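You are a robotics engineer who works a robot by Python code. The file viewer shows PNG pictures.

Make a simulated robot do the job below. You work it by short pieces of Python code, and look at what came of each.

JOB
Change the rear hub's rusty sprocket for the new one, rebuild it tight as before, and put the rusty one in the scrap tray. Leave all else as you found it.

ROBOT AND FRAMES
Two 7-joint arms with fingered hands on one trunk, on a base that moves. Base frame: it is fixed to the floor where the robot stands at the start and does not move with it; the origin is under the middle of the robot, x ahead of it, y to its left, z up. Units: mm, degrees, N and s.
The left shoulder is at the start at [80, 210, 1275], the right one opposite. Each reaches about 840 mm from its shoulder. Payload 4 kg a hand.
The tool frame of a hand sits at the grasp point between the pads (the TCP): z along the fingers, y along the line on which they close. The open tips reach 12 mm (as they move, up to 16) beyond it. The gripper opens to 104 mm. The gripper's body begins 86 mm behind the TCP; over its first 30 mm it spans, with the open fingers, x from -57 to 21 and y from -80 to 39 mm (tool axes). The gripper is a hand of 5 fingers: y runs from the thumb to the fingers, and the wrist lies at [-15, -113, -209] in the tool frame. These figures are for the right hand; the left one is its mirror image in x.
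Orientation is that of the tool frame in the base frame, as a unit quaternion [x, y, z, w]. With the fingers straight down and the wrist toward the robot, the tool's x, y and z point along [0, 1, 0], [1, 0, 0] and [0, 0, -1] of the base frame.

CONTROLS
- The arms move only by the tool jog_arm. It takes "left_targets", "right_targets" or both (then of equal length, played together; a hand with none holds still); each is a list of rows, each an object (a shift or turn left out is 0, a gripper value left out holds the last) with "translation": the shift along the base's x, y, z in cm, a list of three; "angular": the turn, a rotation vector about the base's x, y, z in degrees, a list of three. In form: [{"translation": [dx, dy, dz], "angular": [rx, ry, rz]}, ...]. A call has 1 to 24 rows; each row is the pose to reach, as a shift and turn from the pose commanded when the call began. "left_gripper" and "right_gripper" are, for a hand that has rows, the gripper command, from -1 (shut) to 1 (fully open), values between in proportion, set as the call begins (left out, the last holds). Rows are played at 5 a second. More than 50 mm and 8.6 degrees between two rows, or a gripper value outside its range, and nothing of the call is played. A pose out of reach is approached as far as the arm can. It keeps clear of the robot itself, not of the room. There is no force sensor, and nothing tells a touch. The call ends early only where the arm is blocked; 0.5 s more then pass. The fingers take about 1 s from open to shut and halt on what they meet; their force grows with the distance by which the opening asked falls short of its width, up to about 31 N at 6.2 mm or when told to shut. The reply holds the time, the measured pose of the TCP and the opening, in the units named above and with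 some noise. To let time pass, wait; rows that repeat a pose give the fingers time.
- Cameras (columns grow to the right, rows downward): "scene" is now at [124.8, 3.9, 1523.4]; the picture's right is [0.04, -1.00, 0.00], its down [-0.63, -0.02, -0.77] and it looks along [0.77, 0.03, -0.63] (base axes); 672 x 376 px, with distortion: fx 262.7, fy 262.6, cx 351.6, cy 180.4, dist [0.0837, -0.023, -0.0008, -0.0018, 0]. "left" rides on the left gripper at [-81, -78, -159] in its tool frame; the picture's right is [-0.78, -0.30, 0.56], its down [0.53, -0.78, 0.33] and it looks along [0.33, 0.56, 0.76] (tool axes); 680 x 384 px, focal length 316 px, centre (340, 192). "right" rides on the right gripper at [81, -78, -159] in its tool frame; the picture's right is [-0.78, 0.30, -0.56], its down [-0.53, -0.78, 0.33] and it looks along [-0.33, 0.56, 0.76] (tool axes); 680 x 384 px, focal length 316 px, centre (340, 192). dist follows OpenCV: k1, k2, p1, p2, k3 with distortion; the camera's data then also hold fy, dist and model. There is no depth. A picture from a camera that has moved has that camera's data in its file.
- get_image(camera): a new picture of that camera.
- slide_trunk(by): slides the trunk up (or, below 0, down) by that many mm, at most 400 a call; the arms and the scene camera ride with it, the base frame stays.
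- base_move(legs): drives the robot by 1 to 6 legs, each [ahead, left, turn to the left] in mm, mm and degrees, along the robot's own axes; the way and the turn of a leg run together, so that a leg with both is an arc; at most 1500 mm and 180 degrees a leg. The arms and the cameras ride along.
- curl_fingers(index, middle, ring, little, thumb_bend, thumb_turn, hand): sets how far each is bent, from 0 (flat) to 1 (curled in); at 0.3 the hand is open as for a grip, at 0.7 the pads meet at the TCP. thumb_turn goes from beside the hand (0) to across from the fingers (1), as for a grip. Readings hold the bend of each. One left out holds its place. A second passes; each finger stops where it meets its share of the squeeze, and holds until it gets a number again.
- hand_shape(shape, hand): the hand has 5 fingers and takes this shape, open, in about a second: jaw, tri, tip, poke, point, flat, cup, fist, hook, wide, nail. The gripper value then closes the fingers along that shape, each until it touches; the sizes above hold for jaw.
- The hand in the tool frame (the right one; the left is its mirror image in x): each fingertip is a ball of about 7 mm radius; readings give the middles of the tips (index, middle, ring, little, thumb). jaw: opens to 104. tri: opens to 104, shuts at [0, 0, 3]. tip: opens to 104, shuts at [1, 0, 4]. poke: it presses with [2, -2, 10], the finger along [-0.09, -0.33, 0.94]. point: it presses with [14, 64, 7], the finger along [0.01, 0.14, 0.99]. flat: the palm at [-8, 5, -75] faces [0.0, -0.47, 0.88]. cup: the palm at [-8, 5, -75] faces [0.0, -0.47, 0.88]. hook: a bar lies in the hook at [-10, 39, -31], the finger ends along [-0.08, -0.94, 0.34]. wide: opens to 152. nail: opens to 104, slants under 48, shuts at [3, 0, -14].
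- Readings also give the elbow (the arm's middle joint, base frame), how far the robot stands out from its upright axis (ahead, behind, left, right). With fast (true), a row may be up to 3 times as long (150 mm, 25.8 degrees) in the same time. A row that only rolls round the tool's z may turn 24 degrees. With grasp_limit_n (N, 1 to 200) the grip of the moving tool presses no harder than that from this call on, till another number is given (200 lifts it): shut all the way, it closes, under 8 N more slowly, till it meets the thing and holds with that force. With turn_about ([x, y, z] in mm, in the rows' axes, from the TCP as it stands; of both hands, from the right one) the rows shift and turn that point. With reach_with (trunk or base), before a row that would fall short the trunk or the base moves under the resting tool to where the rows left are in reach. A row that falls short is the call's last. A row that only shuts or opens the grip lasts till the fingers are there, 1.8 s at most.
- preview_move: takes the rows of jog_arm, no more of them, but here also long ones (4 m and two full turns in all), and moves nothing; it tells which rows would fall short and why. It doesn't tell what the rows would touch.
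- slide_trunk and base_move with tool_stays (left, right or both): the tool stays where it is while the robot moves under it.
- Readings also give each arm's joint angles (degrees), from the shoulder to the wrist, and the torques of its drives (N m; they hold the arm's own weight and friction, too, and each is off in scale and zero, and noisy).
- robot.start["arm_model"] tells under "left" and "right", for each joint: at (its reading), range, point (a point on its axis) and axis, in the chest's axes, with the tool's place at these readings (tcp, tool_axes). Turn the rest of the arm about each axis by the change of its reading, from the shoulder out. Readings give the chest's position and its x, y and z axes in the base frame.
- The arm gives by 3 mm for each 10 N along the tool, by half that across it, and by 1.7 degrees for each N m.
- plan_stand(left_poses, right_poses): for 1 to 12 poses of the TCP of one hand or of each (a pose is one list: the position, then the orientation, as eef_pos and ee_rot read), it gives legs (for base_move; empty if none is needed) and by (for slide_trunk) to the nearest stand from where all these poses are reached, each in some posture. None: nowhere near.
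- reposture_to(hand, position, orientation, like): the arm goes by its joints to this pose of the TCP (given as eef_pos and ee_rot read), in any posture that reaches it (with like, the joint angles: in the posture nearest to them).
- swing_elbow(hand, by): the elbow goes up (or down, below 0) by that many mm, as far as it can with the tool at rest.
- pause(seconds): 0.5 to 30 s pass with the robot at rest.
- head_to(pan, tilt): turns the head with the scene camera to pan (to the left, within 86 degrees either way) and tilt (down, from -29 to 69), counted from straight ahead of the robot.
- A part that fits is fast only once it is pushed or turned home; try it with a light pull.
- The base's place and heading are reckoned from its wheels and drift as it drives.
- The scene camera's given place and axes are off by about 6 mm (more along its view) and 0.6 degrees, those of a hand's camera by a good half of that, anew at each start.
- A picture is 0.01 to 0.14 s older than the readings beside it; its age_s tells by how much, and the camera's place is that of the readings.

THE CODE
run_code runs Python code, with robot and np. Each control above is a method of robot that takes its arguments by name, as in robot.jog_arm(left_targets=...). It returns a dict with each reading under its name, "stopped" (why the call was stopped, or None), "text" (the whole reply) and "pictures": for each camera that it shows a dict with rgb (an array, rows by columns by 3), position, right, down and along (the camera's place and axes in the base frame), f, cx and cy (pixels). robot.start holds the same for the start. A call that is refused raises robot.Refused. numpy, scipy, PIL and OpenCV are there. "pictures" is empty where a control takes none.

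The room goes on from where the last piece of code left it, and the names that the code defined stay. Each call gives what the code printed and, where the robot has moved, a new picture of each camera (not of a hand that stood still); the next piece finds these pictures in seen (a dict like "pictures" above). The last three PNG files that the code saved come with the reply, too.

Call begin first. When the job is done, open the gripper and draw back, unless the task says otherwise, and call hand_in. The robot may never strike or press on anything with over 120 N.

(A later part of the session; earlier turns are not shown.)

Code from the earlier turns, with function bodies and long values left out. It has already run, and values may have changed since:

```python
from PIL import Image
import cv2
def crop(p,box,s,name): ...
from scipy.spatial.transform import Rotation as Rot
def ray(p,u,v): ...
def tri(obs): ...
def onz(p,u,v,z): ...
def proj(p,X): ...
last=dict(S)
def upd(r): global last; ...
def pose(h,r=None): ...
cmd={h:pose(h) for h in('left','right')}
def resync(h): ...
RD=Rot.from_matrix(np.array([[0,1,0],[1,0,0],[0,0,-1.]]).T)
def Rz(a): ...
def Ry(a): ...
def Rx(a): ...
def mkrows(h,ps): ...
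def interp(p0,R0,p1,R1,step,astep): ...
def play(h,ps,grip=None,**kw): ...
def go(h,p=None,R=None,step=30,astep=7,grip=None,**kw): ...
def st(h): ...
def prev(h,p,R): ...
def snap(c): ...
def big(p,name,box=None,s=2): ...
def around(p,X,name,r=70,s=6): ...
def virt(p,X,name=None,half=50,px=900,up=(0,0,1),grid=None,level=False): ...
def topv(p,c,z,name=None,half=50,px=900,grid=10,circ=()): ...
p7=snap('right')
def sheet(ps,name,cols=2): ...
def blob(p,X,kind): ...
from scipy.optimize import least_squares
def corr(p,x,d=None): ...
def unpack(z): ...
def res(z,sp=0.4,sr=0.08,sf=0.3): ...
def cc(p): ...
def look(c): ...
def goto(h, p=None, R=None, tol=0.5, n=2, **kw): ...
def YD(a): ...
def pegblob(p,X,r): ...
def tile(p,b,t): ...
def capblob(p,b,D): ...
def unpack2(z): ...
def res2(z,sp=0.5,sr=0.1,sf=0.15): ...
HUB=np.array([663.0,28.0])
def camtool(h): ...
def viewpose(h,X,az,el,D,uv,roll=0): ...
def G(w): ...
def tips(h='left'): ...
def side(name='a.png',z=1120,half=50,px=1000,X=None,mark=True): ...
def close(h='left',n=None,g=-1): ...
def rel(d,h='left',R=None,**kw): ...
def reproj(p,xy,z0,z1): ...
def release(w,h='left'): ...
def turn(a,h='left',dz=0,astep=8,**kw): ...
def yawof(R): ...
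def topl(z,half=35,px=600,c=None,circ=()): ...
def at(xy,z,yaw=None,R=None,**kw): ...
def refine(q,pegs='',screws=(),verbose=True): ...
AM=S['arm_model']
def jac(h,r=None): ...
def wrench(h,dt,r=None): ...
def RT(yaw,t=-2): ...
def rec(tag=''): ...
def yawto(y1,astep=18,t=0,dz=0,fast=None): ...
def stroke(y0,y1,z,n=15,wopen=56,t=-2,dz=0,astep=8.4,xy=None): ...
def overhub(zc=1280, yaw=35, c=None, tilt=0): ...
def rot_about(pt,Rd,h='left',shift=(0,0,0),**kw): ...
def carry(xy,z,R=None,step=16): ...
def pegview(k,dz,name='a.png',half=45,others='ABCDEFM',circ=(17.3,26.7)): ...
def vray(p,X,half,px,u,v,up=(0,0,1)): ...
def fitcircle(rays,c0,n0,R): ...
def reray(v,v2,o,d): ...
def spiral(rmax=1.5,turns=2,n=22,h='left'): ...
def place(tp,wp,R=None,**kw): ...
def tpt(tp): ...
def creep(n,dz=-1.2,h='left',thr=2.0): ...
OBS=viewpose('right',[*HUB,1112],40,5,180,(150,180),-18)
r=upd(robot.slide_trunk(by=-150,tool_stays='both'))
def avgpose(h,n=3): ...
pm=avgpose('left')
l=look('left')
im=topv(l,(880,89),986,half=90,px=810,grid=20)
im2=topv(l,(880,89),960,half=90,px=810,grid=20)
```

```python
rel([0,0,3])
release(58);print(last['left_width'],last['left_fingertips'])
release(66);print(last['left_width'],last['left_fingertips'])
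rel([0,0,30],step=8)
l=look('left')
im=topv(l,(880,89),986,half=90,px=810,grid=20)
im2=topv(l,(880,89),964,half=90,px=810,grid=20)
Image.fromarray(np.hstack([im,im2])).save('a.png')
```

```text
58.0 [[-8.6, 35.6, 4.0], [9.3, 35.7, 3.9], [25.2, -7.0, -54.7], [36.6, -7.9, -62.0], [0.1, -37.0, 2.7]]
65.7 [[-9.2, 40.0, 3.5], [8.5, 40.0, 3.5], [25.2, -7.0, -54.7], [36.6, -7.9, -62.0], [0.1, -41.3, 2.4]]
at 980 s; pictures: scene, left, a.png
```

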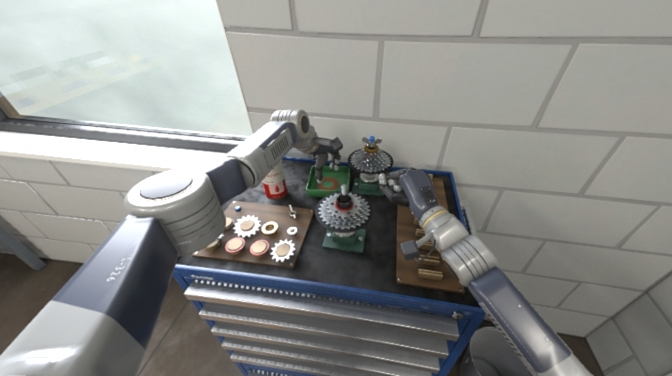

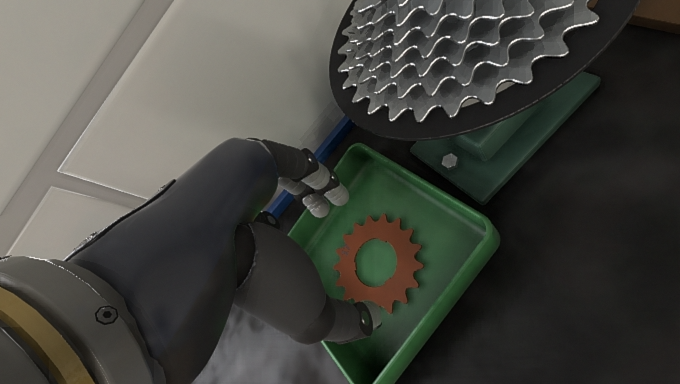

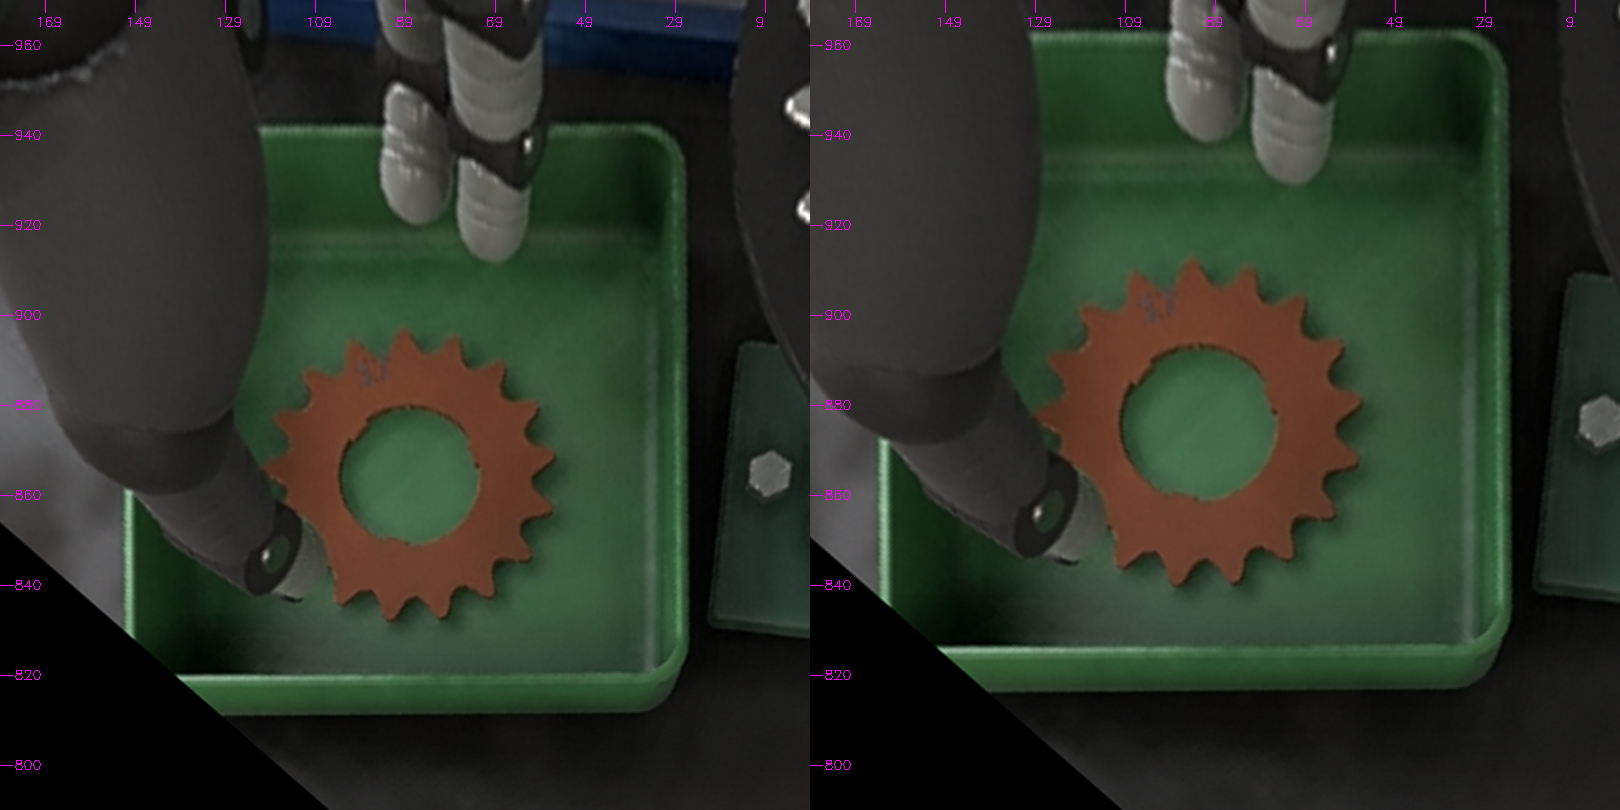

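```python
carry((874,91),1190,step=30)
carry((740,120),1215,R=YD(-40),step=30)
r=upd(robot.slide_trunk(by=150,tool_stays='both'));print(r['stopped'])
for h in ('left','right'):
    pm=avgpose(h,2);cmd[h]=(pm,pose(h)[1]);st(h)
Image.fromarray(p7['rgb']).resize((1360,768),Image.BICUBIC).save('a.png');print(p7['position'],p7['along'])
print(OBS)
```

```text
t: 982.7
left_eef_pos: [872.9, 92.0, 1156.2]
left_ee_rot: [0.842, 0.54, 0.005, 0.0]
left_width: 65.7
left_shape: tri
left_bend: [0.45, 0.45, 0.95, 0.97, 0.45, 0.99]
left_fingertips: [[-9.2, 40.0, 3.5], [8.5, 40.0, 3.5], [25.2, -7.0, -54.7], [36.6, -7.9, -62.0], [0.1, -41.3, 2.4]]
left_joint angles: [-1.9, 100.9, -82.7, 7.3, 94.0, -65.6, -16.8]
left_joint torques: [0.42, 17.69, 0.82, 1.57, 0.03, 0.94, 0.31]
left_elbow: [484.5, 221.8, 1300.8]
left hand out of reach, approached as far as the arm can: row 6 (row 6: joint 4 at its end (1 is at the shoulder); short by 9.0 mm and 0.0 degrees)
right_e
None
left t 989.0 pos [ 738.2  119.5 1213.4] err [ 0.2 -0.4  0.7] rot err [0. 0. 0.] w 65.7 q [34.0, 92.3, -87.5, 69.3, 94.9, -56.4, -5.9]
right t 990.0 pos [ 718.8  -62.1 1104.1] err [0. 0. 0.] rot err [0. 0. 0.] w 95.7 q [52.9, 24.0, -79.4, 76.5, 2.7, 18.7, 35.6]
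[ 602.6 -160.  1161.3] [ 0.86 -0.33 -0.38]
(array([ 717.31,  -62.86, 1103.38]), Rotation.from_matrix(array([[-0.5 ,  0.51,  0.7 ],
                            [ 0.83,  0.05,  0.55],
                            [ 0.24,  0.86, -0.45]])))
at 990 s; pictures: scene, left, a.png
```

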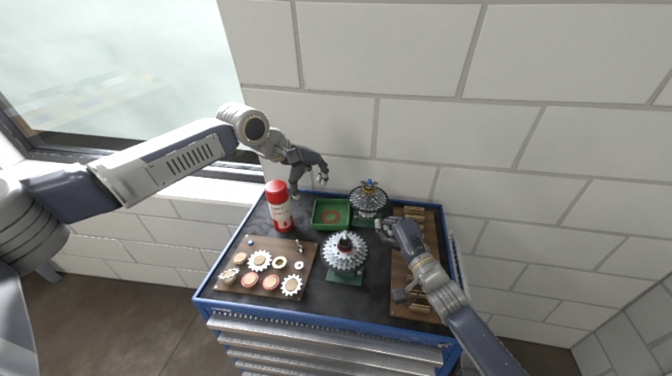

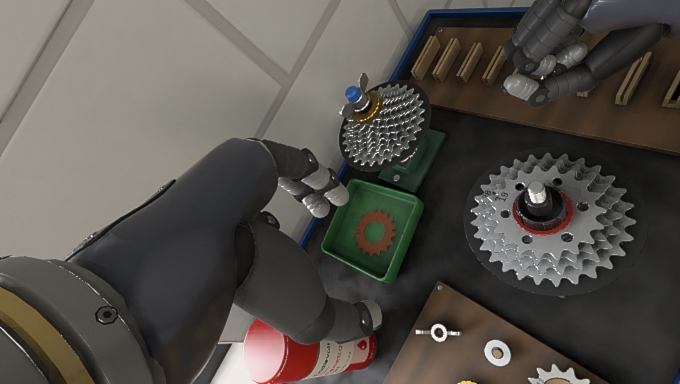

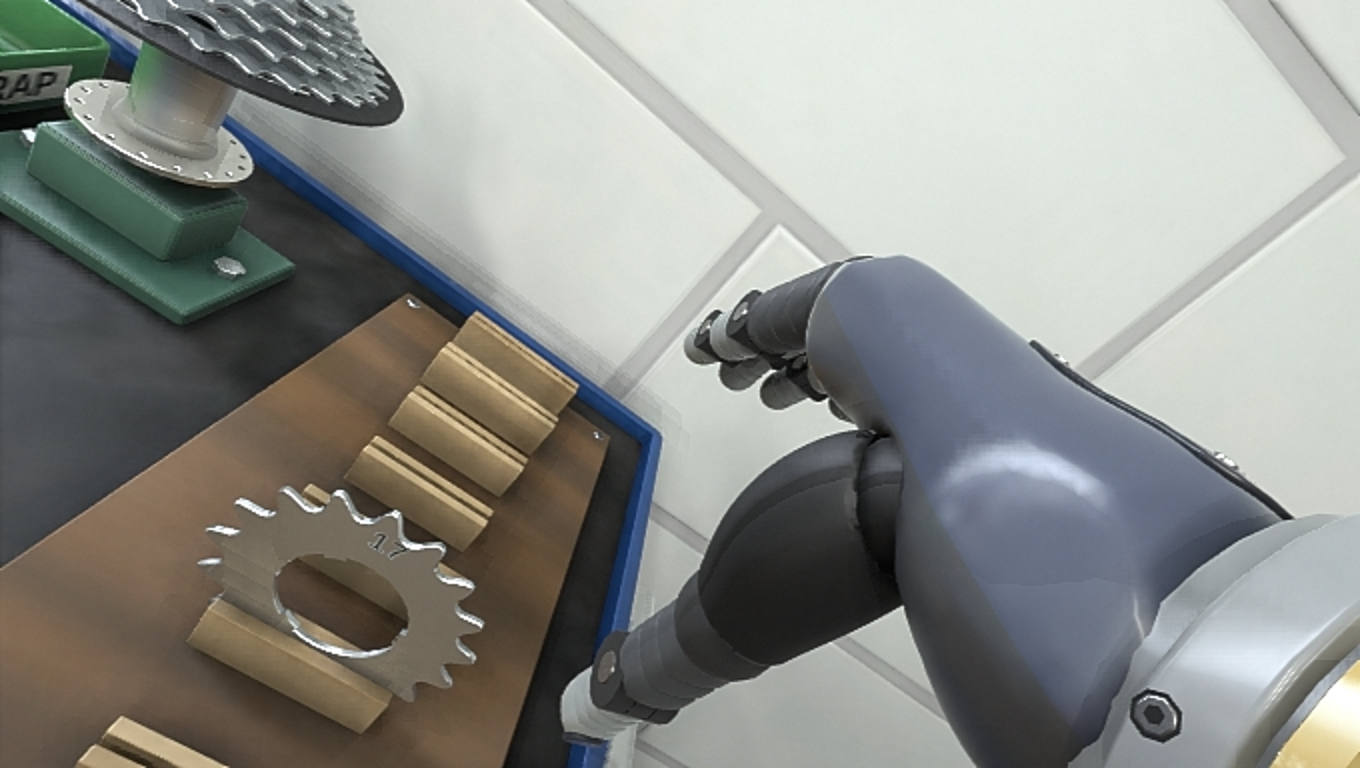

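```python
for j in robot.start['arm_model']['right']['joints'] if 'joints' in robot.start['arm_model']['right'] else robot.start['arm_model']['right']:
    print(j)
def palmup(az):
    z=np.array([np.cos(np.radians(az)),np.sin(np.radians(az)),0]);y=np.array([0,0,-1.]);return Rot.from_matrix(np.stack([np.cross(y,z),y,z],1))
for az in (45,60,75,90):
    R=palmup(az);p=np.array([*HUB,1150])-R.apply([0,0,28])
    print(az,robot.plan_stand(right_poses=[list(p)+list(R.as_quat())]))
```

```text
at
range
point
axis
slides
tcp
tool_axes
45 {'stopped': None, 'text': 'legs: []\nby: 0.0', 'legs': [], 'by': 0.0, 'pictures': {}}
60 {'stopped': None, 'text': 'legs: []\nby: 0.0', 'legs': [], 'by': 0.0, 'pictures': {}}
75 {'stopped': None, 'text': 'legs: []\nby: 0.0', 'legs': [], 'by': 0.0, 'pictures': {}}
90 {'stopped': None, 'text': 'legs: []\nby: 0.0', 'legs': [], 'by': 0.0, 'pictures': {}}
at 990 s; pictures: scene
```

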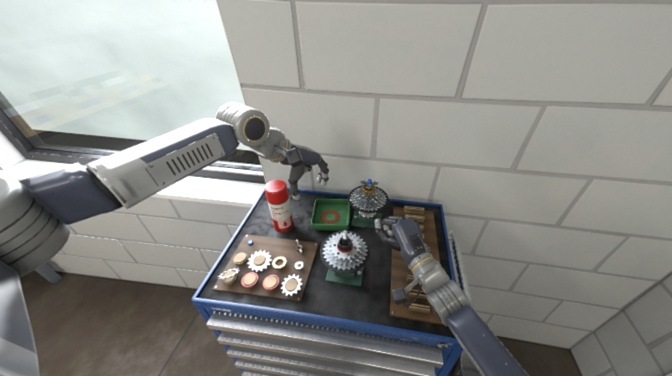

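```python
def fk(h,q,r=None):
    r=r or last;m=AM[h];dq=np.array(q)-np.array(m['at'])
    R=np.eye(3);t=np.zeros(3);pts=[]
    for i in range(7):
        a=R@np.array(m['axis'][i]);a/=np.linalg.norm(a);p=R@np.array(m['point'][i])+t;pts.append(p)
        Ri=Rot.from_rotvec(a*dq[i],degrees=True).as_matrix();R=Ri@R;t=Ri@(t-p)+p
    C=np.array(r['chest axes']).T;c=np.array(r['chest position'])
    return c+C@(R@np.array(m['tcp'])+t),Rot.from_matrix(C@R@np.array(m['tool_axes']).T),[c+C@p for p in pts]
print(fk('right',last['right_joint angles'])[0],pose('right')[0],(fk('right',last['right_joint angles'])[1]*pose('right')[1].inv()).magnitude())
def ik(h,p,R,q0,w=0.02):
    rg=np.array(AM[h]['range']);q0=np.clip(q0,rg[:,0]+1.1,rg[:,1]-1.1)
    def f(q):
        a,b,_=fk(h,q);return np.r_[a-p,(b*R.inv()).as_rotvec(degrees=True)*3,(q-q0)*w]
    s=least_squares(f,q0,bounds=(rg[:,0]+1,rg[:,1]-1));return s.x,np.linalg.norm(s.fun[:6])
def simpath(h,way,q=None):
    q=np.array(last[h+'_joint angles']) if q is None else q;p0,R0=pose(h)
    for p,R in way:
        e=0
        for pp,RR in interp(p0,R0,p,R,60,15):
            q,e1=ik(h,pp,RR,q);e=max(e,e1)
        p0,R0=np.array(p,float),R;pts=fk(h,q)[2]
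        print(np.round(p),'err %.1f'%e,q.round(0),'elbow',pts[3].round(0),'wrist',pts[5].round(0))
    return q
NEW=np.array([730,-180,1003.])
for tilt in (0,25,45):
    Rg=Rz(-7)*Rx(tilt)*RD;pg=NEW-Rg.apply([0,0,28])
    for az in (60,80):
        print('tilt',tilt,'az',az,Rg.apply([0,0,1]).round(2))
        R=palmup(az);p=np.array([*HUB,1150])-R.apply([0,0,28])
        simpath('right',[((717,-120,1180),OBS[1]),(pg+[0,0,120],Rg),(pg,Rg),(pg+[0,0,160],Rg),(p+[0,-80,30],R),(p,R),(p-[0,0,35],R)])
```

```text
[ 714.53  -62.5  1107.06] [ 718.8  -62.1 1104.1] 0.004777027541051937
tilt 0 az 60 [ 0.  0. -1.]
[ 717 -120 1180] err 0.0 [ 64.  37. -88.  88.   6.  11.  46.] elbow [ 248. -382. 1159.] wrist [ 520. -254. 1173.]
[ 730. -180. 1151.] err 0.0 [ 36.  73. -78.  81.  43. -74.  51.] elbow [ 408. -392. 1308.] wrist [ 616. -181. 1360.]
[ 730. -180. 1031.] err 0.0 [ 35.  61. -86.  73.  32. -61.  54.] elbow [ 390. -379. 1254.] wrist [ 616. -181. 1240.]
[ 730. -180. 1191.] err 0.0 [ 35.  77. -74.  81.  47. -79.  49.] elbow [ 415. -393. 1327.] wrist [ 616. -181. 1400.]
[ 649.  -76. 1180.] err 0.0 [ 44.  32. -50.  98.  63. -77. 140.] elbow [ 285. -325. 1138.] wrist [ 531. -250. 1293.]
[ 649.    4. 1150.] err 0.0 [ 33.  30. -54.  96.  54. -67. 147.] elbow [ 294. -300. 1132.] wrist [ 531. -170. 1263.]
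[ 649.    4. 1115.] err 0.0 [ 35.  26. -55.  92.  53. -64. 141.] elbow [ 277. -293. 1124.] wrist [ 531. -170. 1228.]
tilt 0 az 80 [ 0.  0. -1.]
[ 717 -120 1180] err 0.0 [ 64.  37. -88.  88.   6.  11.  46.] elbow [ 248. -382. 1159.] wrist [ 520. -254. 1173.]
[ 730. -180. 1151.] err 0.0 [ 36.  73. -78.  81.  43. -74.  51.] elbow [ 408. -392. 1308.] wrist [ 616. -181. 1360.]
[ 730. -180. 1031.] err 0.0 [ 35.  61. -86.  73.  32. -61.  54.] elbow [ 390. -379. 1254.] wrist [ 616. -181. 1240.]
[ 730. -180. 1191.] err 0.0 [ 35.  77. -74.  81.  47. -79.  49.] elbow [ 415. -393. 1327.] wrist [ 616. -181. 1400.]
[ 658.  -80. 1180.] err 0.0 [ 39.  45. -47.  79.  82. -86. 118.] elbow [ 337. -349. 1178.] wrist [ 607. -283. 1293.]
[ 658.    0. 1150.] err 0.0 [ 30.  42. -51.  78.  77. -76. 122.] elbow [ 347. -319. 1168.] wrist [ 607. -203. 1263.]
[ 658.    0. 1115.] err 0.0 [ 30.  39. -51.  75.  76. -73. 117.] elbow [ 336. -314. 1159.] wrist [ 607. -203. 1228.]
tilt 25 az 60 [ 0.05  0.42 -0.91]
[ 717 -120 1180] err 0.0 [ 64.  37. -88.  88.   6.  11.  46.] elbow [ 248. -382. 1159.] wrist [ 520. -254. 1173.]
[ 729. -192. 1148.] err 0.0 [ 51.  77. -89.  82.  69. -46.  50.] elbow [ 356. -450. 1332.] wrist [ 604. -279. 1332.]
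[ 729. -192. 1028.] err 0.0 [ 49.  65. -96.  72.  61. -33.  46.] elbow [ 350. -429. 1273.] wrist [ 604. -279. 1212.]
[ 729. -192. 1188.] err 0.0 [ 51.  81. -86.  83.  73. -50.  50.] elbow [ 359. -453. 1352.] wrist [ 604. -279. 1372.]
[ 649.  -76. 1180.] err 0.0 [ 58.  57. -84.  98.  83. -51. 149.] elbow [ 302. -435. 1235.] wrist [ 531. -250. 1293.]
[ 649.    4. 1150.] err 0.0 [ 46.  54. -87.  96.  69. -45. 161.] elbow [ 340. -397. 1219.] wrist [ 531. -170. 1263.]
[ 649.    4. 1115.] err 0.0 [ 47.  50. -90.  92.  69. -41. 157.] elbow [ 329. -392. 1205.] wrist [ 531. -170. 1228.]
tilt 25 az 80 [ 0.05  0.42 -0.91]
[ 717 -120 1180] err 0.0 [ 64.  37. -88.  88.   6.  11.  46.] elbow [ 248. -382. 1159.] wrist [ 520. -254. 1173.]
[ 729. -192. 1148.] err 0.0 [ 51.  77. -89.  82.  69. -46.  50.] elbow [ 356. -450. 1332.] wrist [ 604. -279. 1332.]
[ 729. -192. 1028.] err 0.0 [ 49.  65. -96.  72.  61. -33.  46.] elbow [ 350. -429. 1273.] wrist [ 604. -279. 1212.]
[ 729. -192. 1188.] err 0.0 [ 51.  81. -86.  83.  73. -50.  50.] elbow [ 359. -453. 1352.] wrist [ 604. -279. 1372.]
[ 658.  -80. 1180.] err 0.0 [ 50.  64. -80.  79. 109. -65. 116.] elbow [ 345. -428. 1265.] wrist [ 607. -283. 1293.]
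[ 658.    0. 1150.] err 0.0 [ 40.  61. -83.  78. 103. -55. 122.] elbow [ 375. -394. 1252.] wrist [ 607. -203. 1263.]
[ 658.    0. 1115.] err 0.0 [ 40.  58. -84.  75. 103. -53. 117.] elbow [ 369. -386. 1236.] wrist [ 607. -203. 1228.]
tilt 45 az 60 [ 0.09  0.7  -0.71]
[ 717 -120 1180] err 0.0 [ 64.  37. -88.  88.   6.  11.  46.] elbow [ 248. -382. 1159.] wrist [ 520. -254. 1173.]
[ 728. -200. 1143.] err 0.1 [ 58.  70. -90.  77.  96. -34.  28.] elbow [ 319. -460. 1296.] wrist [ 596. -343. 1280.]
[ 728. -200. 1023.] err 0.0 [ 55.  54. -88.  63. 100. -30.   6.] elbow [ 312. -420. 1223.] wrist [ 596. -343. 1160.]
[ 728. -200. 1183.] err 0.0 [ 58.  74. -87.  79.  96. -37.  32.] elbow [ 321. -466. 1317.] wrist [ 596. -343. 1320.]
[ 649.  -76. 1180.] err 0.0 [  58.   76. -100.   98.  100.  -33.  148.] elbow [ 327. -467. 1330.] wrist [ 531. -250. 1293.]
[ 649.    4. 1150.] err 0.0 [  44.   73. -104.   96.   79.  -26.  170.] elbow [ 381. -425. 1316.] wrist [ 531. -170. 1263.]
[ 649.    4. 1115.] err 0.0 [  44.   69. -107.   92.   79.  -23.  167.] elbow [ 378. -419. 1297.] wrist [ 531. -170. 1228.]
tilt 45 az 80 [ 0.09  0.7  -0.71]
[ 717 -120 1180] err 0.0 [ 64.  37. -88.  88.   6.  11.  46.] elbow [ 248. -382. 1159.] wrist [ 520. -254. 1173.]
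[ 728. -200. 1143.] err 0.1 [ 58.  70. -90.  77.  96. -34.  28.] elbow [ 319. -460. 1296.] wrist [ 596. -343. 1280.]
[ 728. -200. 1023.] err 0.0 [ 55.  54. -88.  63. 100. -30.   6.] elbow [ 312. -420. 1223.] wrist [ 596. -343. 1160.]
[ 728. -200. 1183.] err 0.0 [ 58.  74. -87.  79.  96. -37.  32.] elbow [ 321. -466. 1317.] wrist [ 596. -343. 1320.]
[ 658.  -80. 1180.] err 0.0 [ 50.  75. -93.  79. 124. -56. 111.] elbow [ 356. -446. 1320.] wrist [ 607. -283. 1293.]
[ 658.    0. 1150.] err 0.0 [ 40.  72. -96.  78. 120. -45. 117.] elbow [ 393. -410. 1308.] wrist [ 607. -203. 1263.]
[ 658.    0. 1115.] err 0.0 [ 39.  68. -98.  75. 119. -44. 113.] elbow [ 390. -402. 1287.] wrist [ 607. -203. 1228.]
at 990 s; pictures: none, as the robot has not moved
```

```python
go('right',cmd['right'][0]+[0,-40,100],step=30)
Rg=Rz(-7)*Rx(40)*RD
go('right',NEW-Rg.apply([0,0,28])+[-10,-10,150],Rg,step=30,astep=8)
upd(robot.hand_shape(shape='tri',hand='right'));play('right',[cmd['right']]*2,G(40))
st('right')
n1=look('right')
go('right',NEW-Rg.apply([0,0,28])+[-5,-30,70],Rg,step=25)
st('right')
n2=look('right')
Image.fromarray(np.vstack([n1['rgb'],n2['rgb']])).resize((1360,1536),Image.BICUBIC).save('a.png')
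```

```text
right t 996.9 pos [ 717.7 -209.  1174.7] err [-0.1 -1.1  0.3] rot err [-0.2 -0.3  0.2] w 39.1 q [58.7, 64.7, -75.4, 83.2, 78.1, -49.6, 34.8]
right t 998.9 pos [ 723.3 -230.5 1095.1] err [ 0.5 -2.6  0.7] rot err [-0.2 -0.3  0.2] w 39.1 q [59.4, 56.5, -77.6, 74.6, 80.3, -44.3, 20.7]
at 999 s; pictures: scene, right, a.png
```

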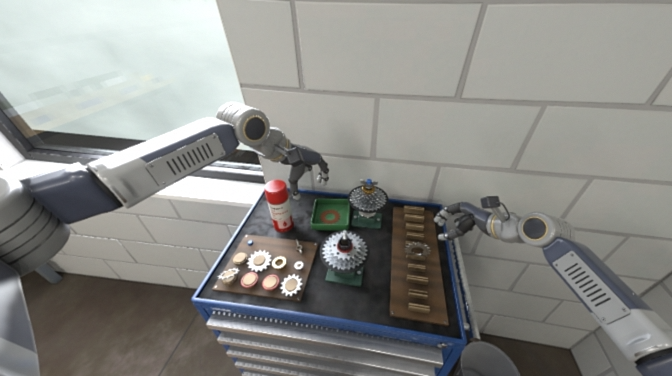

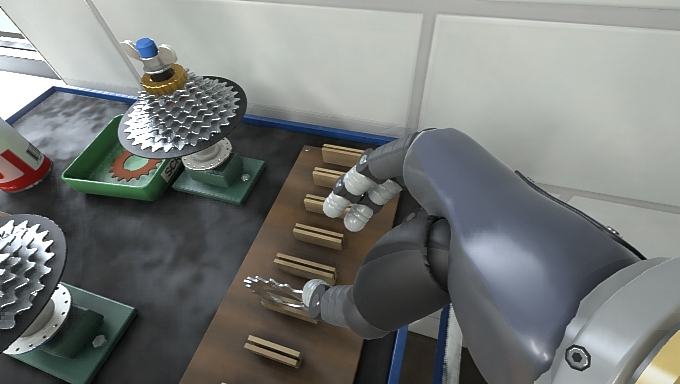

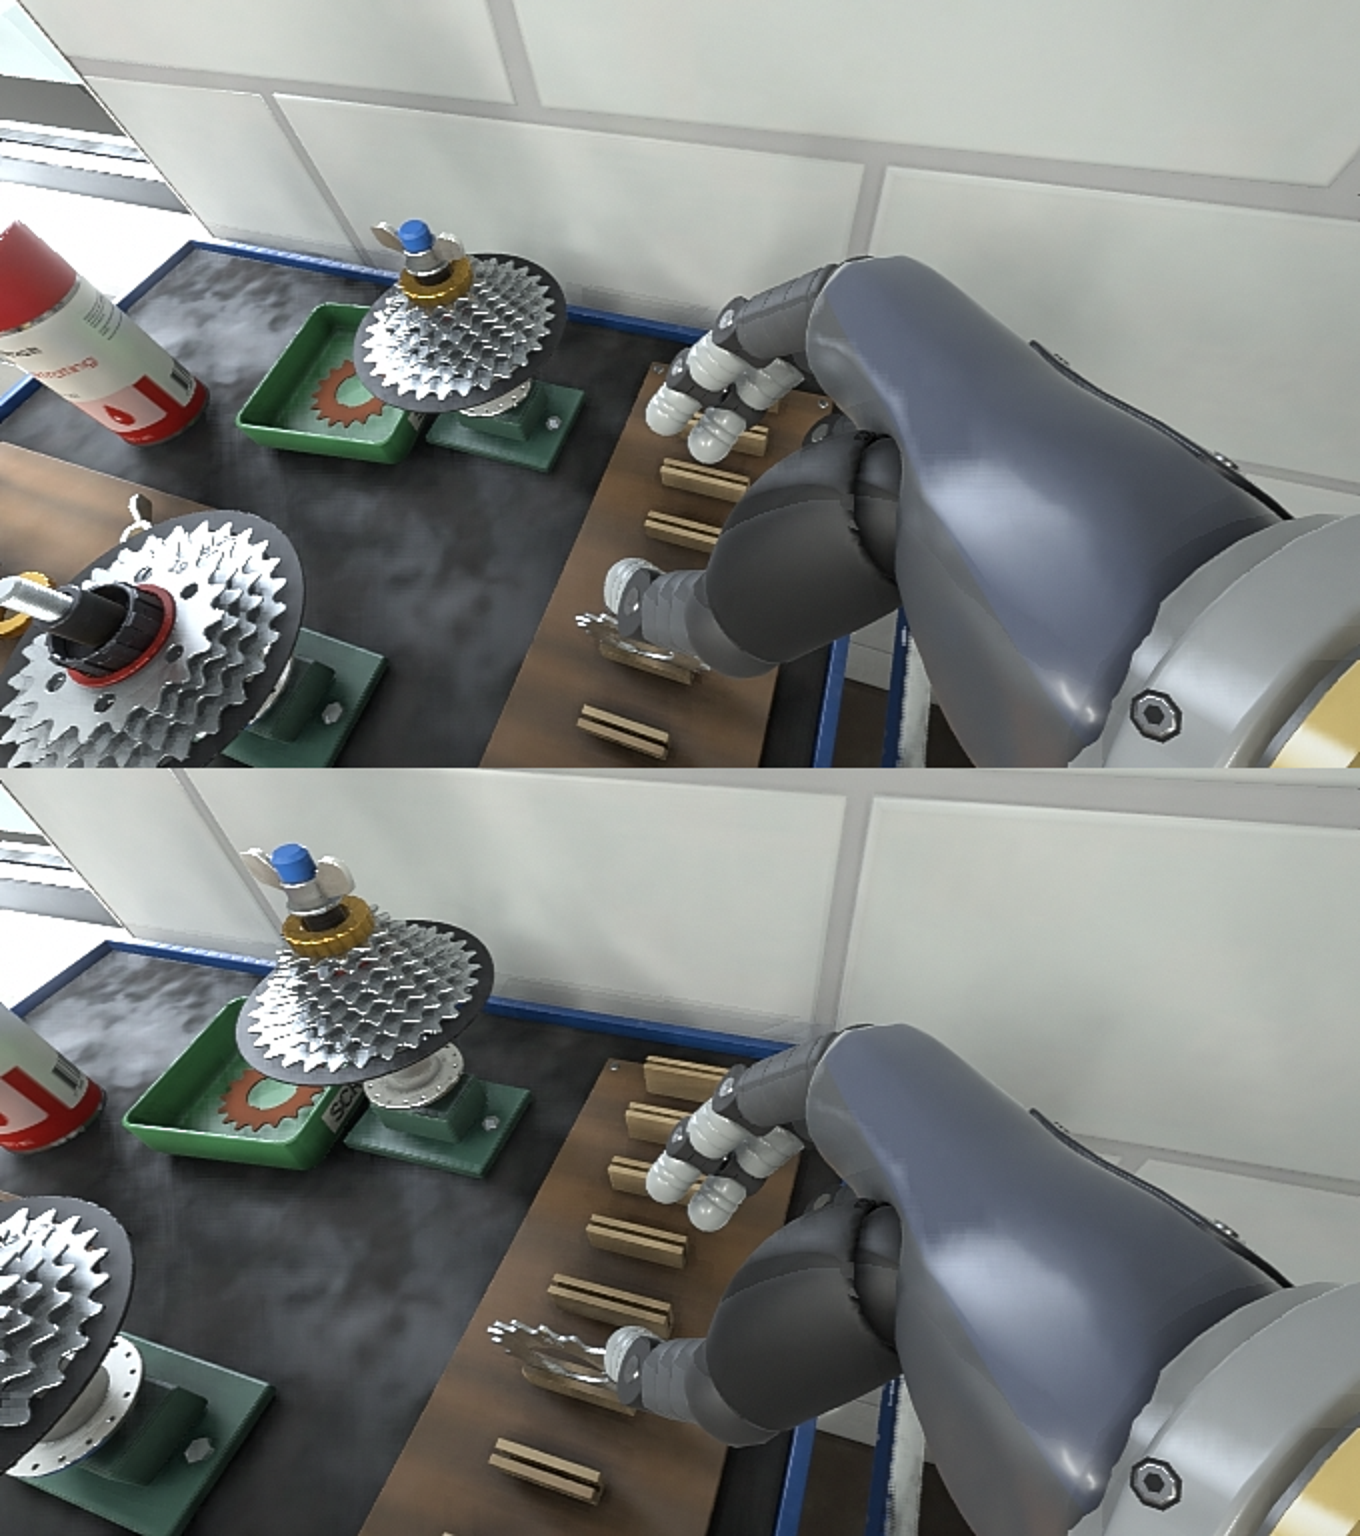

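```python
print(n1['position'],n2['position'])
go('right',cmd['right'][0]+[-75,10,-15],step=25);st('right')
n3=look('right')
go('right',cmd['right'][0]+[130,-35,5],step=25);st('right')
n4=look('right')
print(n3['position'],n4['position'])
a=virt(n3,NEW,half=60,px=800,grid=10);b=virt(n4,NEW,half=60,px=800,grid=10)
Image.fromarray(np.hstack([a,b])).save('a.png')
Image.fromarray(np.vstack([n3['rgb'],n4['rgb']])).resize((1360,1536),Image.BICUBIC).save('b.png')
```

```text
[ 636.51 -238.74 1346.04] [ 640.91 -260.25 1268.14]
right t 1000.2 pos [ 645.2 -219.5 1080.2] err [-2.6 -1.6  0.8] rot err [-0.4 -0.3  0.1] w 39.1 q [75.5, 50.2, -87.6, 91.6, 72.1, -44.1, 25.8]
right t 1002.0 pos [ 779.6 -253.1 1085. ] err [ 1.8 -0.2  0.6] rot err [-0.3 -0.1 -0. ] w 39.1 q [48.1, 59.9, -70.3, 55.1, 89.6, -44.8, 7.6]
[ 563.61 -248.25 1252.74] [ 697.5  -283.84 1257.14]
at 1002 s; pictures: scene, right, a.png, b.png
```

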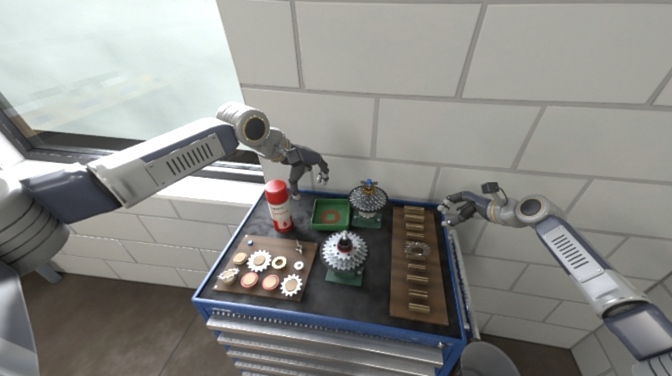

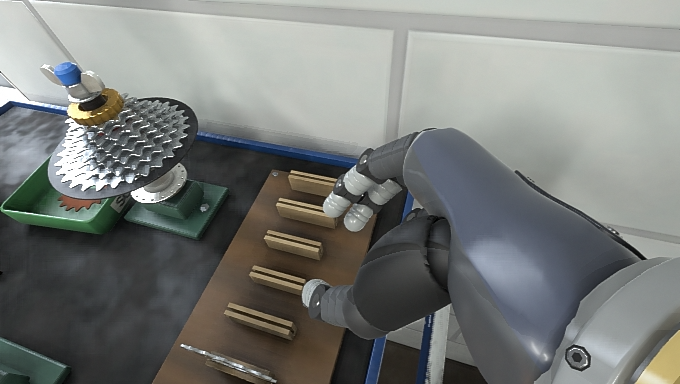

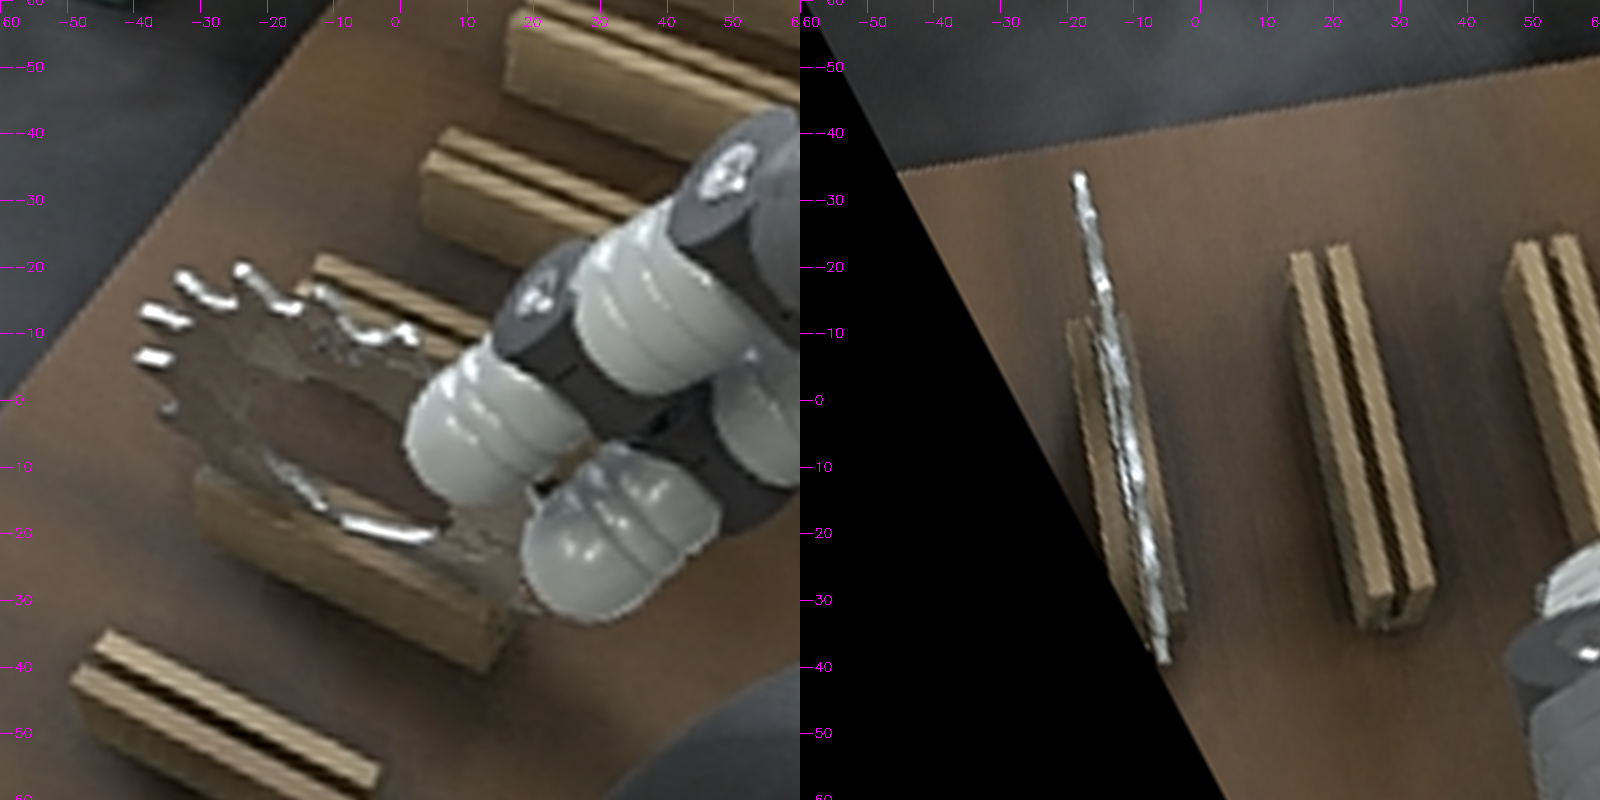

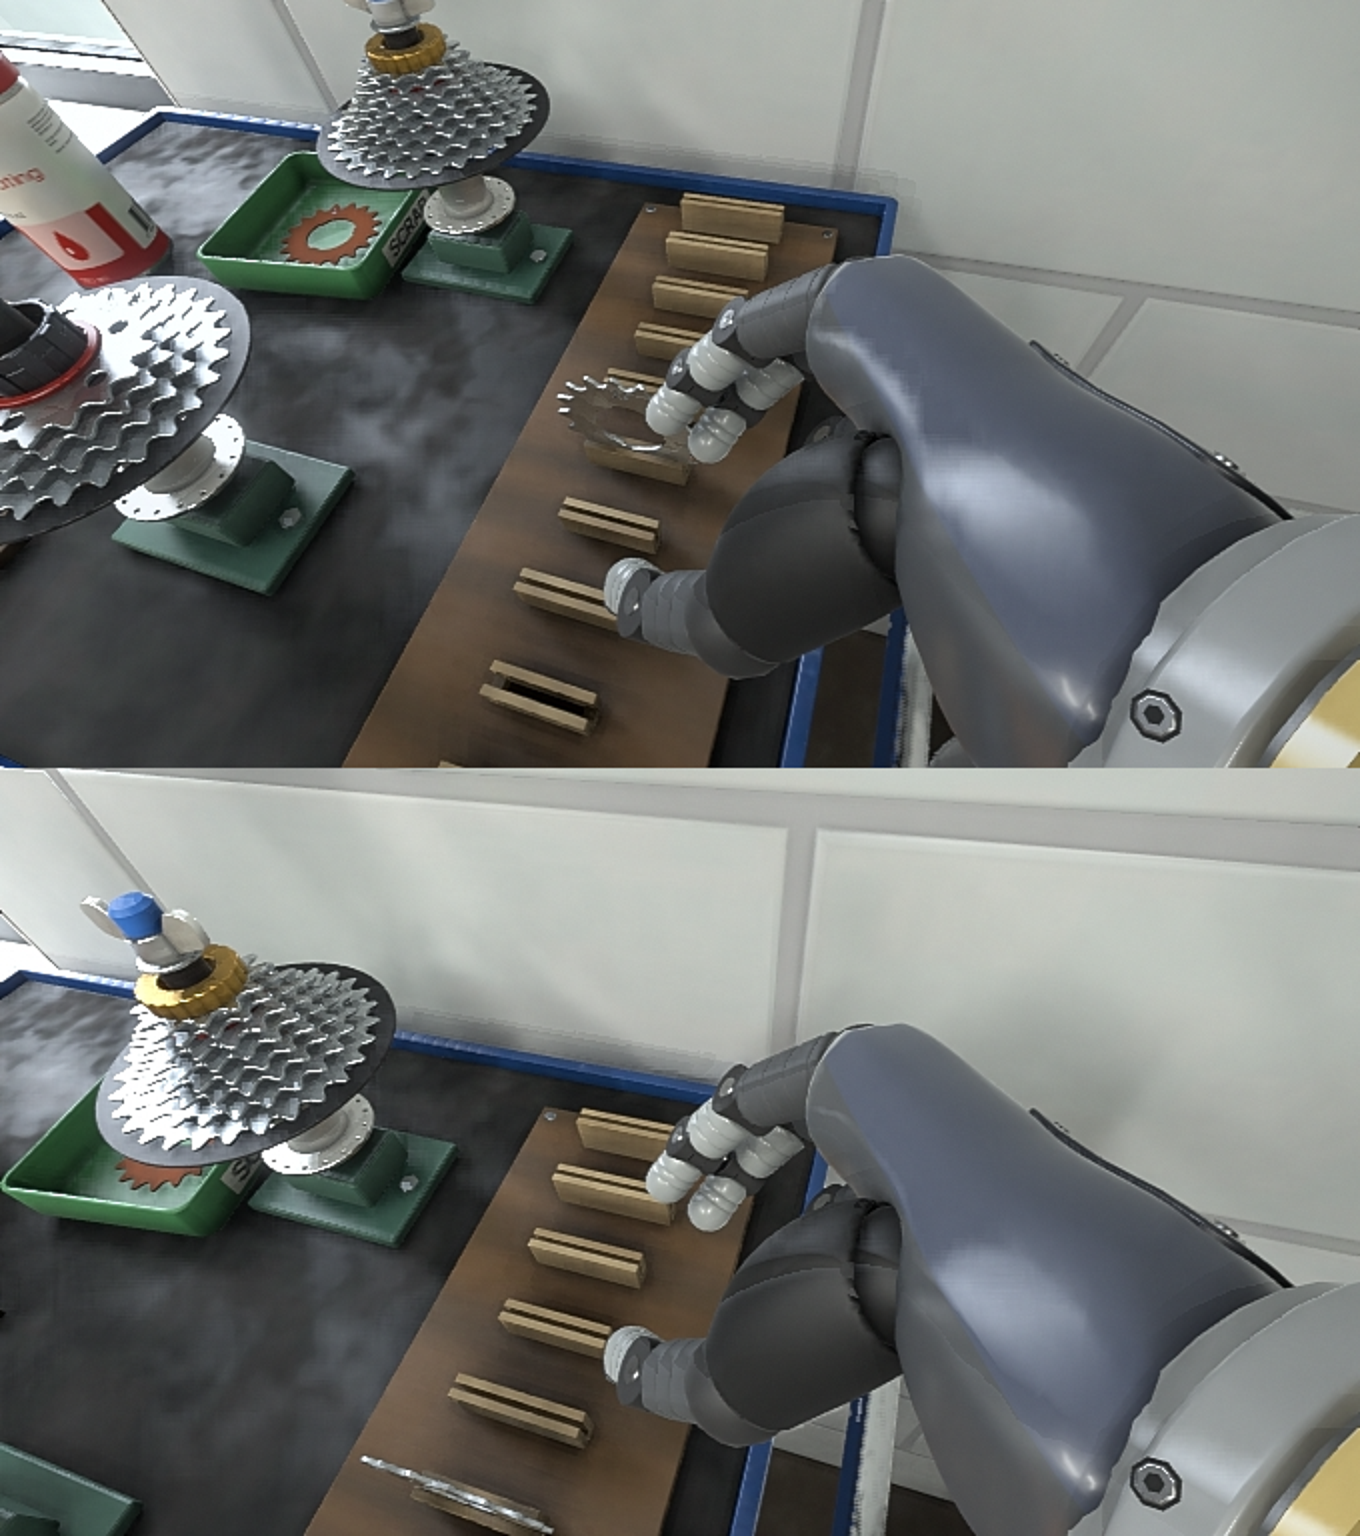

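```python
def planeview(p,c,n,up,half=50,px=600,circ=(17.3,37.3)):
    n=np.array(n,float);n/=np.linalg.norm(n);u=np.array(up,float);u-=n*(u@n);u/=np.linalg.norm(u);r=np.cross(u,n)
    g=(np.arange(px)-px/2+.5)*2*half/px
    P=np.array(c)+g[None,:,None]*r-g[:,None,None]*u
    uv=proj(p,P.reshape(-1,3)).reshape(px,px,2).astype(np.float32)
    im=cv2.remap(p['rgb'],uv[...,0]-.5,uv[...,1]-.5,cv2.INTER_CUBIC);s=px/2/half
    for rr in circ: cv2.circle(im,(px//2,px//2),int(round(rr*s)),(0,255,0),1,cv2.LINE_AA)
    for k in np.arange(-(half//10)*10,half+1,10):
        q=int(round(px/2+k*s));cv2.line(im,(0,q),(10,q),(255,0,255),1);cv2.putText(im,'%g'%-k,(12,q+4),0,.4,(255,0,255),1)
        cv2.line(im,(q,0),(q,10),(255,0,255),1);cv2.putText(im,'%g'%k,(q-8,22),0,.4,(255,0,255),1)
    return im
o,d1=ray(n4,181,345.5);o,d2=ray(n4,276.5,380.5)
nn=np.cross(d1,d2);nn/=np.linalg.norm(nn);nn*=-np.sign(nn[0]);print(nn,np.degrees(np.arctan2(-nn[1],-nn[0])),np.degrees(np.arcsin(nn[2])))
c0=NEW-nn*((NEW-o)@nn);print(c0)
Image.fromarray(np.hstack([planeview(p,c0,nn,[0,0,1]) for p in (p7,n3,n2)])).save('a.png')
```

```text
[-0.99  0.11 -0.03] -6.461901566341448 -1.975999930131436
[ 718.26 -178.67 1002.59]
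at 1002 s; pictures: a.png
```

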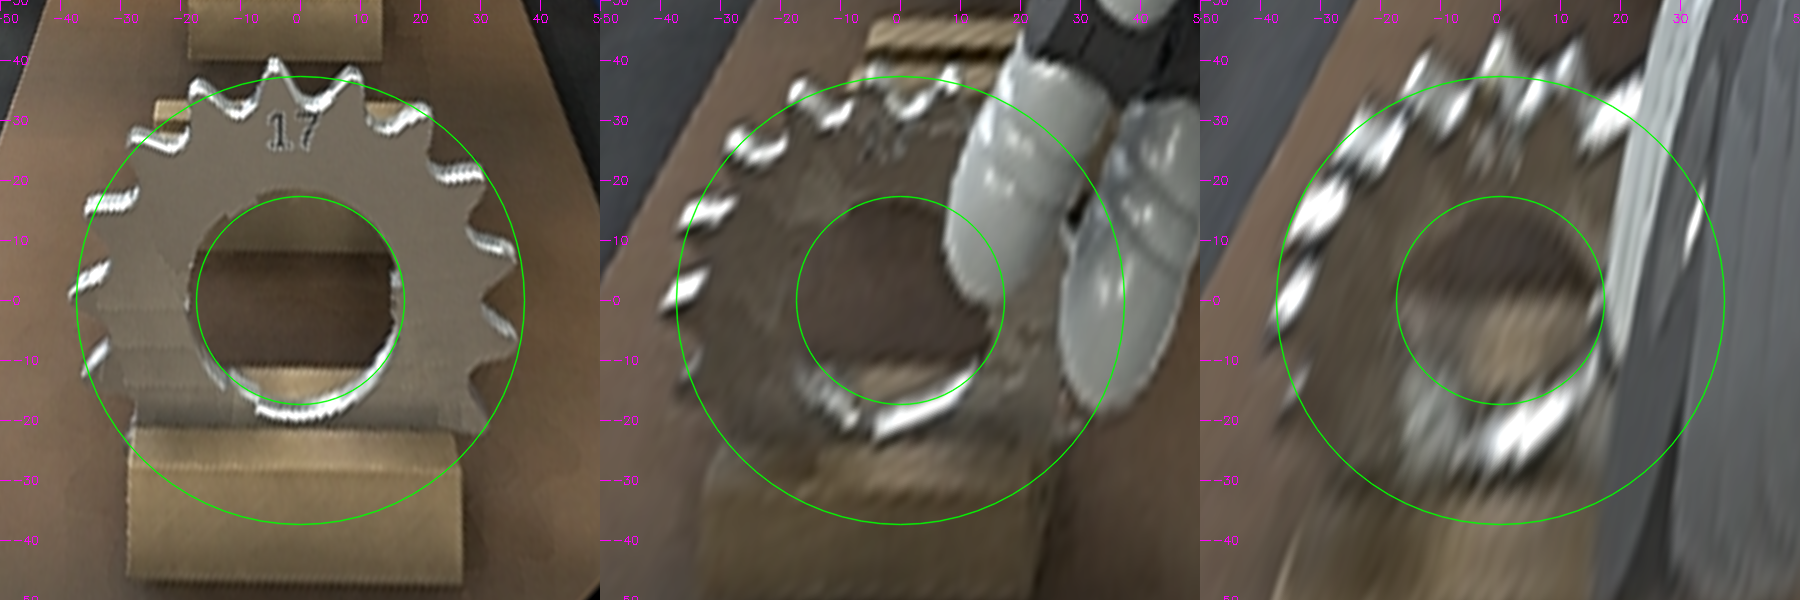

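```python
NEW=np.array([718.4,-177.6,1002.5])
Rg=Rz(-6.5)*Ry(-1.5)*Rx(40)*RD
print(Rg.apply([0,1,0]),-nn)
pg=NEW-Rg.apply([0,0,28])
go('right',pg-Rg.apply([0,0,60])+[0,0,10],Rg,step=25,grip=G(28))
goto('right',pg-Rg.apply([0,0,25]),Rg,step=12)
goto('right',pg,Rg,step=8);st('right');print(last['right_fingertips'])
q=look('right')
a=virt(q,pg,half=55,px=800);b=planeview(q,NEW,nn,[0,0,1],px=800)
Image.fromarray(np.hstack([a,b])).save('a.png')
```

```text
[ 0.99 -0.11  0.03] [ 0.99 -0.11  0.03]
right t 1007.0 pos [ 715.4 -196.2 1024.4] err [-0.2 -0.6 -0.1] rot err [-0.4 -0.   0.1] w 27.4 q [57.7, 48.2, -82.0, 71.3, 76.4, -34.9, 16.5]
[[9.4, 20.7, 3.4], [-8.9, 20.8, 4.1], [-25.4, -6.7, -55.0], [-35.6, -8.2, -61.9], [0.4, -22.4, 3.0]]
at 1007 s; pictures: scene, right, a.png
```

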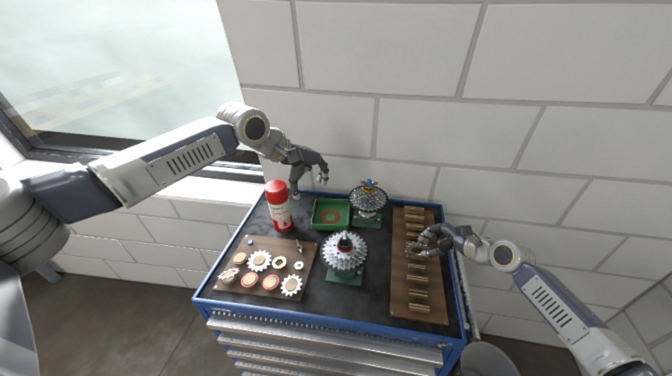

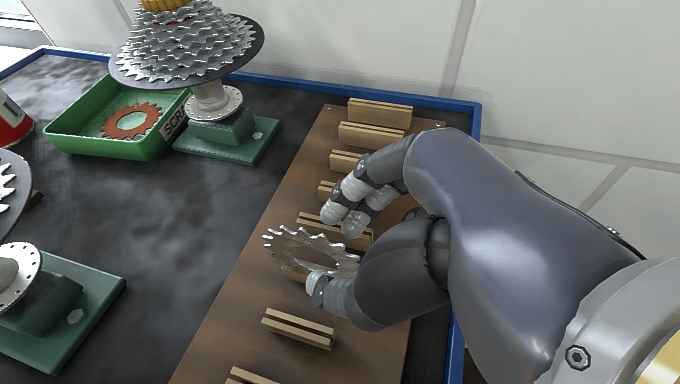

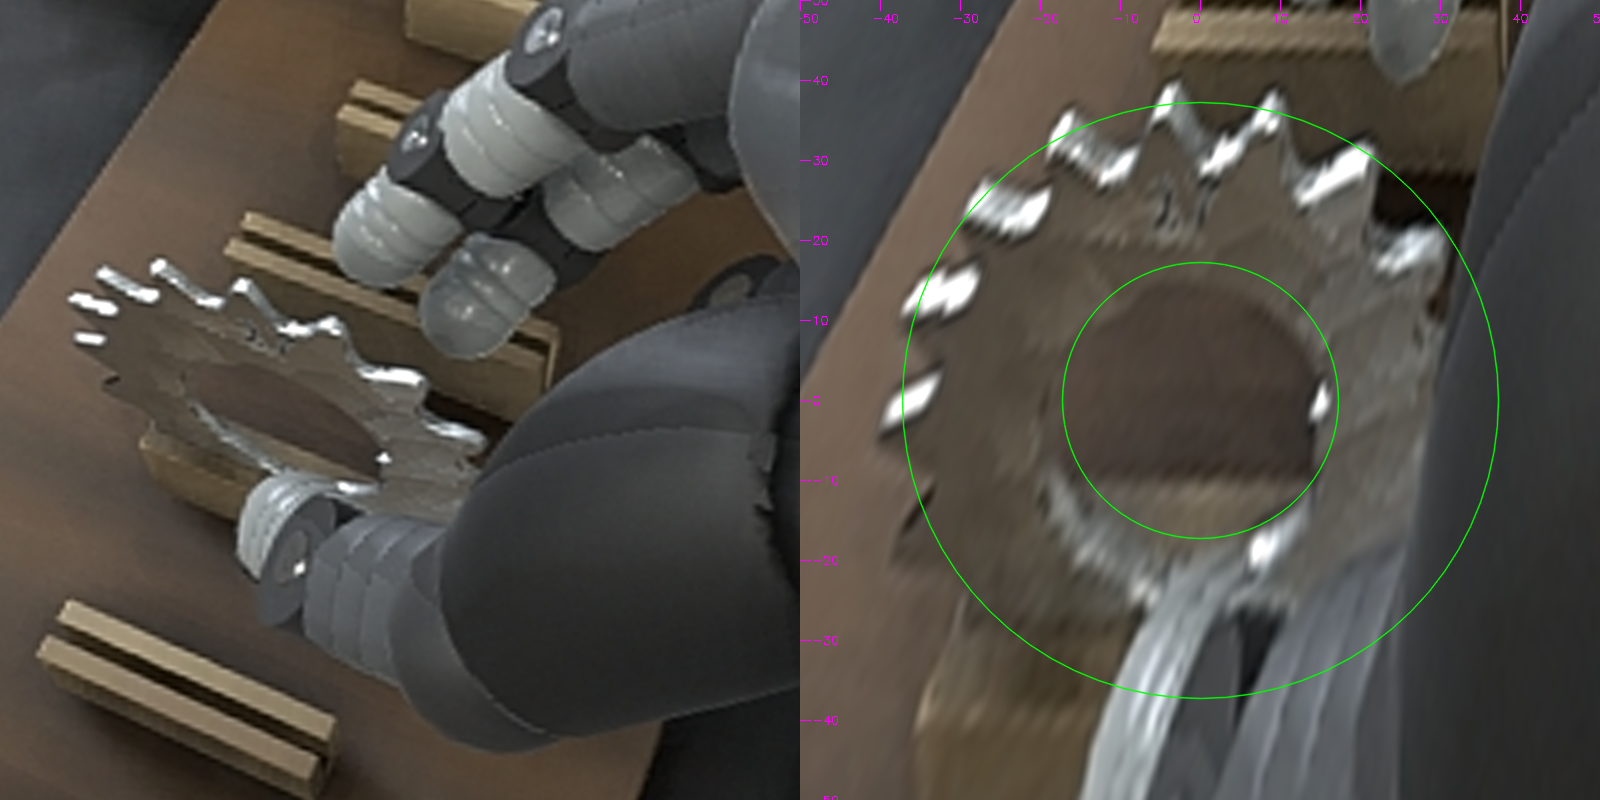

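```python
play('right',[cmd['right']],G(12),grasp_limit_n=8)
close('right',8);close('right',22)
st('right')
up=np.cross(nn,np.cross([0,0,1],nn));up/=np.linalg.norm(up)
go('right',cmd['right'][0]+up*32,step=5)
st('right');print(last['right_fingertips'])
q=look('right');p,R=pose('right')
a=virt(q,p,half=55,px=800);b=planeview(q,p+R.apply([0,-1.7,28]),R.apply([0,-1,0]),R.apply([0,0,-1]),px=800)
Image.fromarray(np.hstack([a,b])).save('a.png')
```

```text
closed w 0.3 tips [[9.0, 5.8, 3.9], [-9.2, 5.1, 4.0]] [-0.1, -6.8, 3.4]
closed w 0.3 tips [[9.9, 4.9, 3.6], [-10.3, 3.7, 4.1]] [0.0, -5.6, 2.4]
right t 1011.4 pos [ 715.5 -196.3 1024.1] err [-0.1 -0.7 -0.4] rot err [-0.4 -0.   0.1] w 0.3 q [57.7, 48.2, -82.0, 71.3, 76.3, -34.9, 16.5]
right t 1013.1 pos [ 713.9 -194.4 1056.8] err [-0.6  1.1  0.3] rot err [-0.5 -0.1  0. ] w 0.3 q [58.8, 51.3, -82.0, 75.8, 74.3, -37.5, 22.6]
[[12.4, 2.6, 3.1], [-9.7, 5.4, 4.6], [-24.3, -3.7, -65.1], [-36.8, -6.2, -70.5], [0.2, -7.4, 3.1]]
at 1013 s; pictures: scene, right, a.png
```

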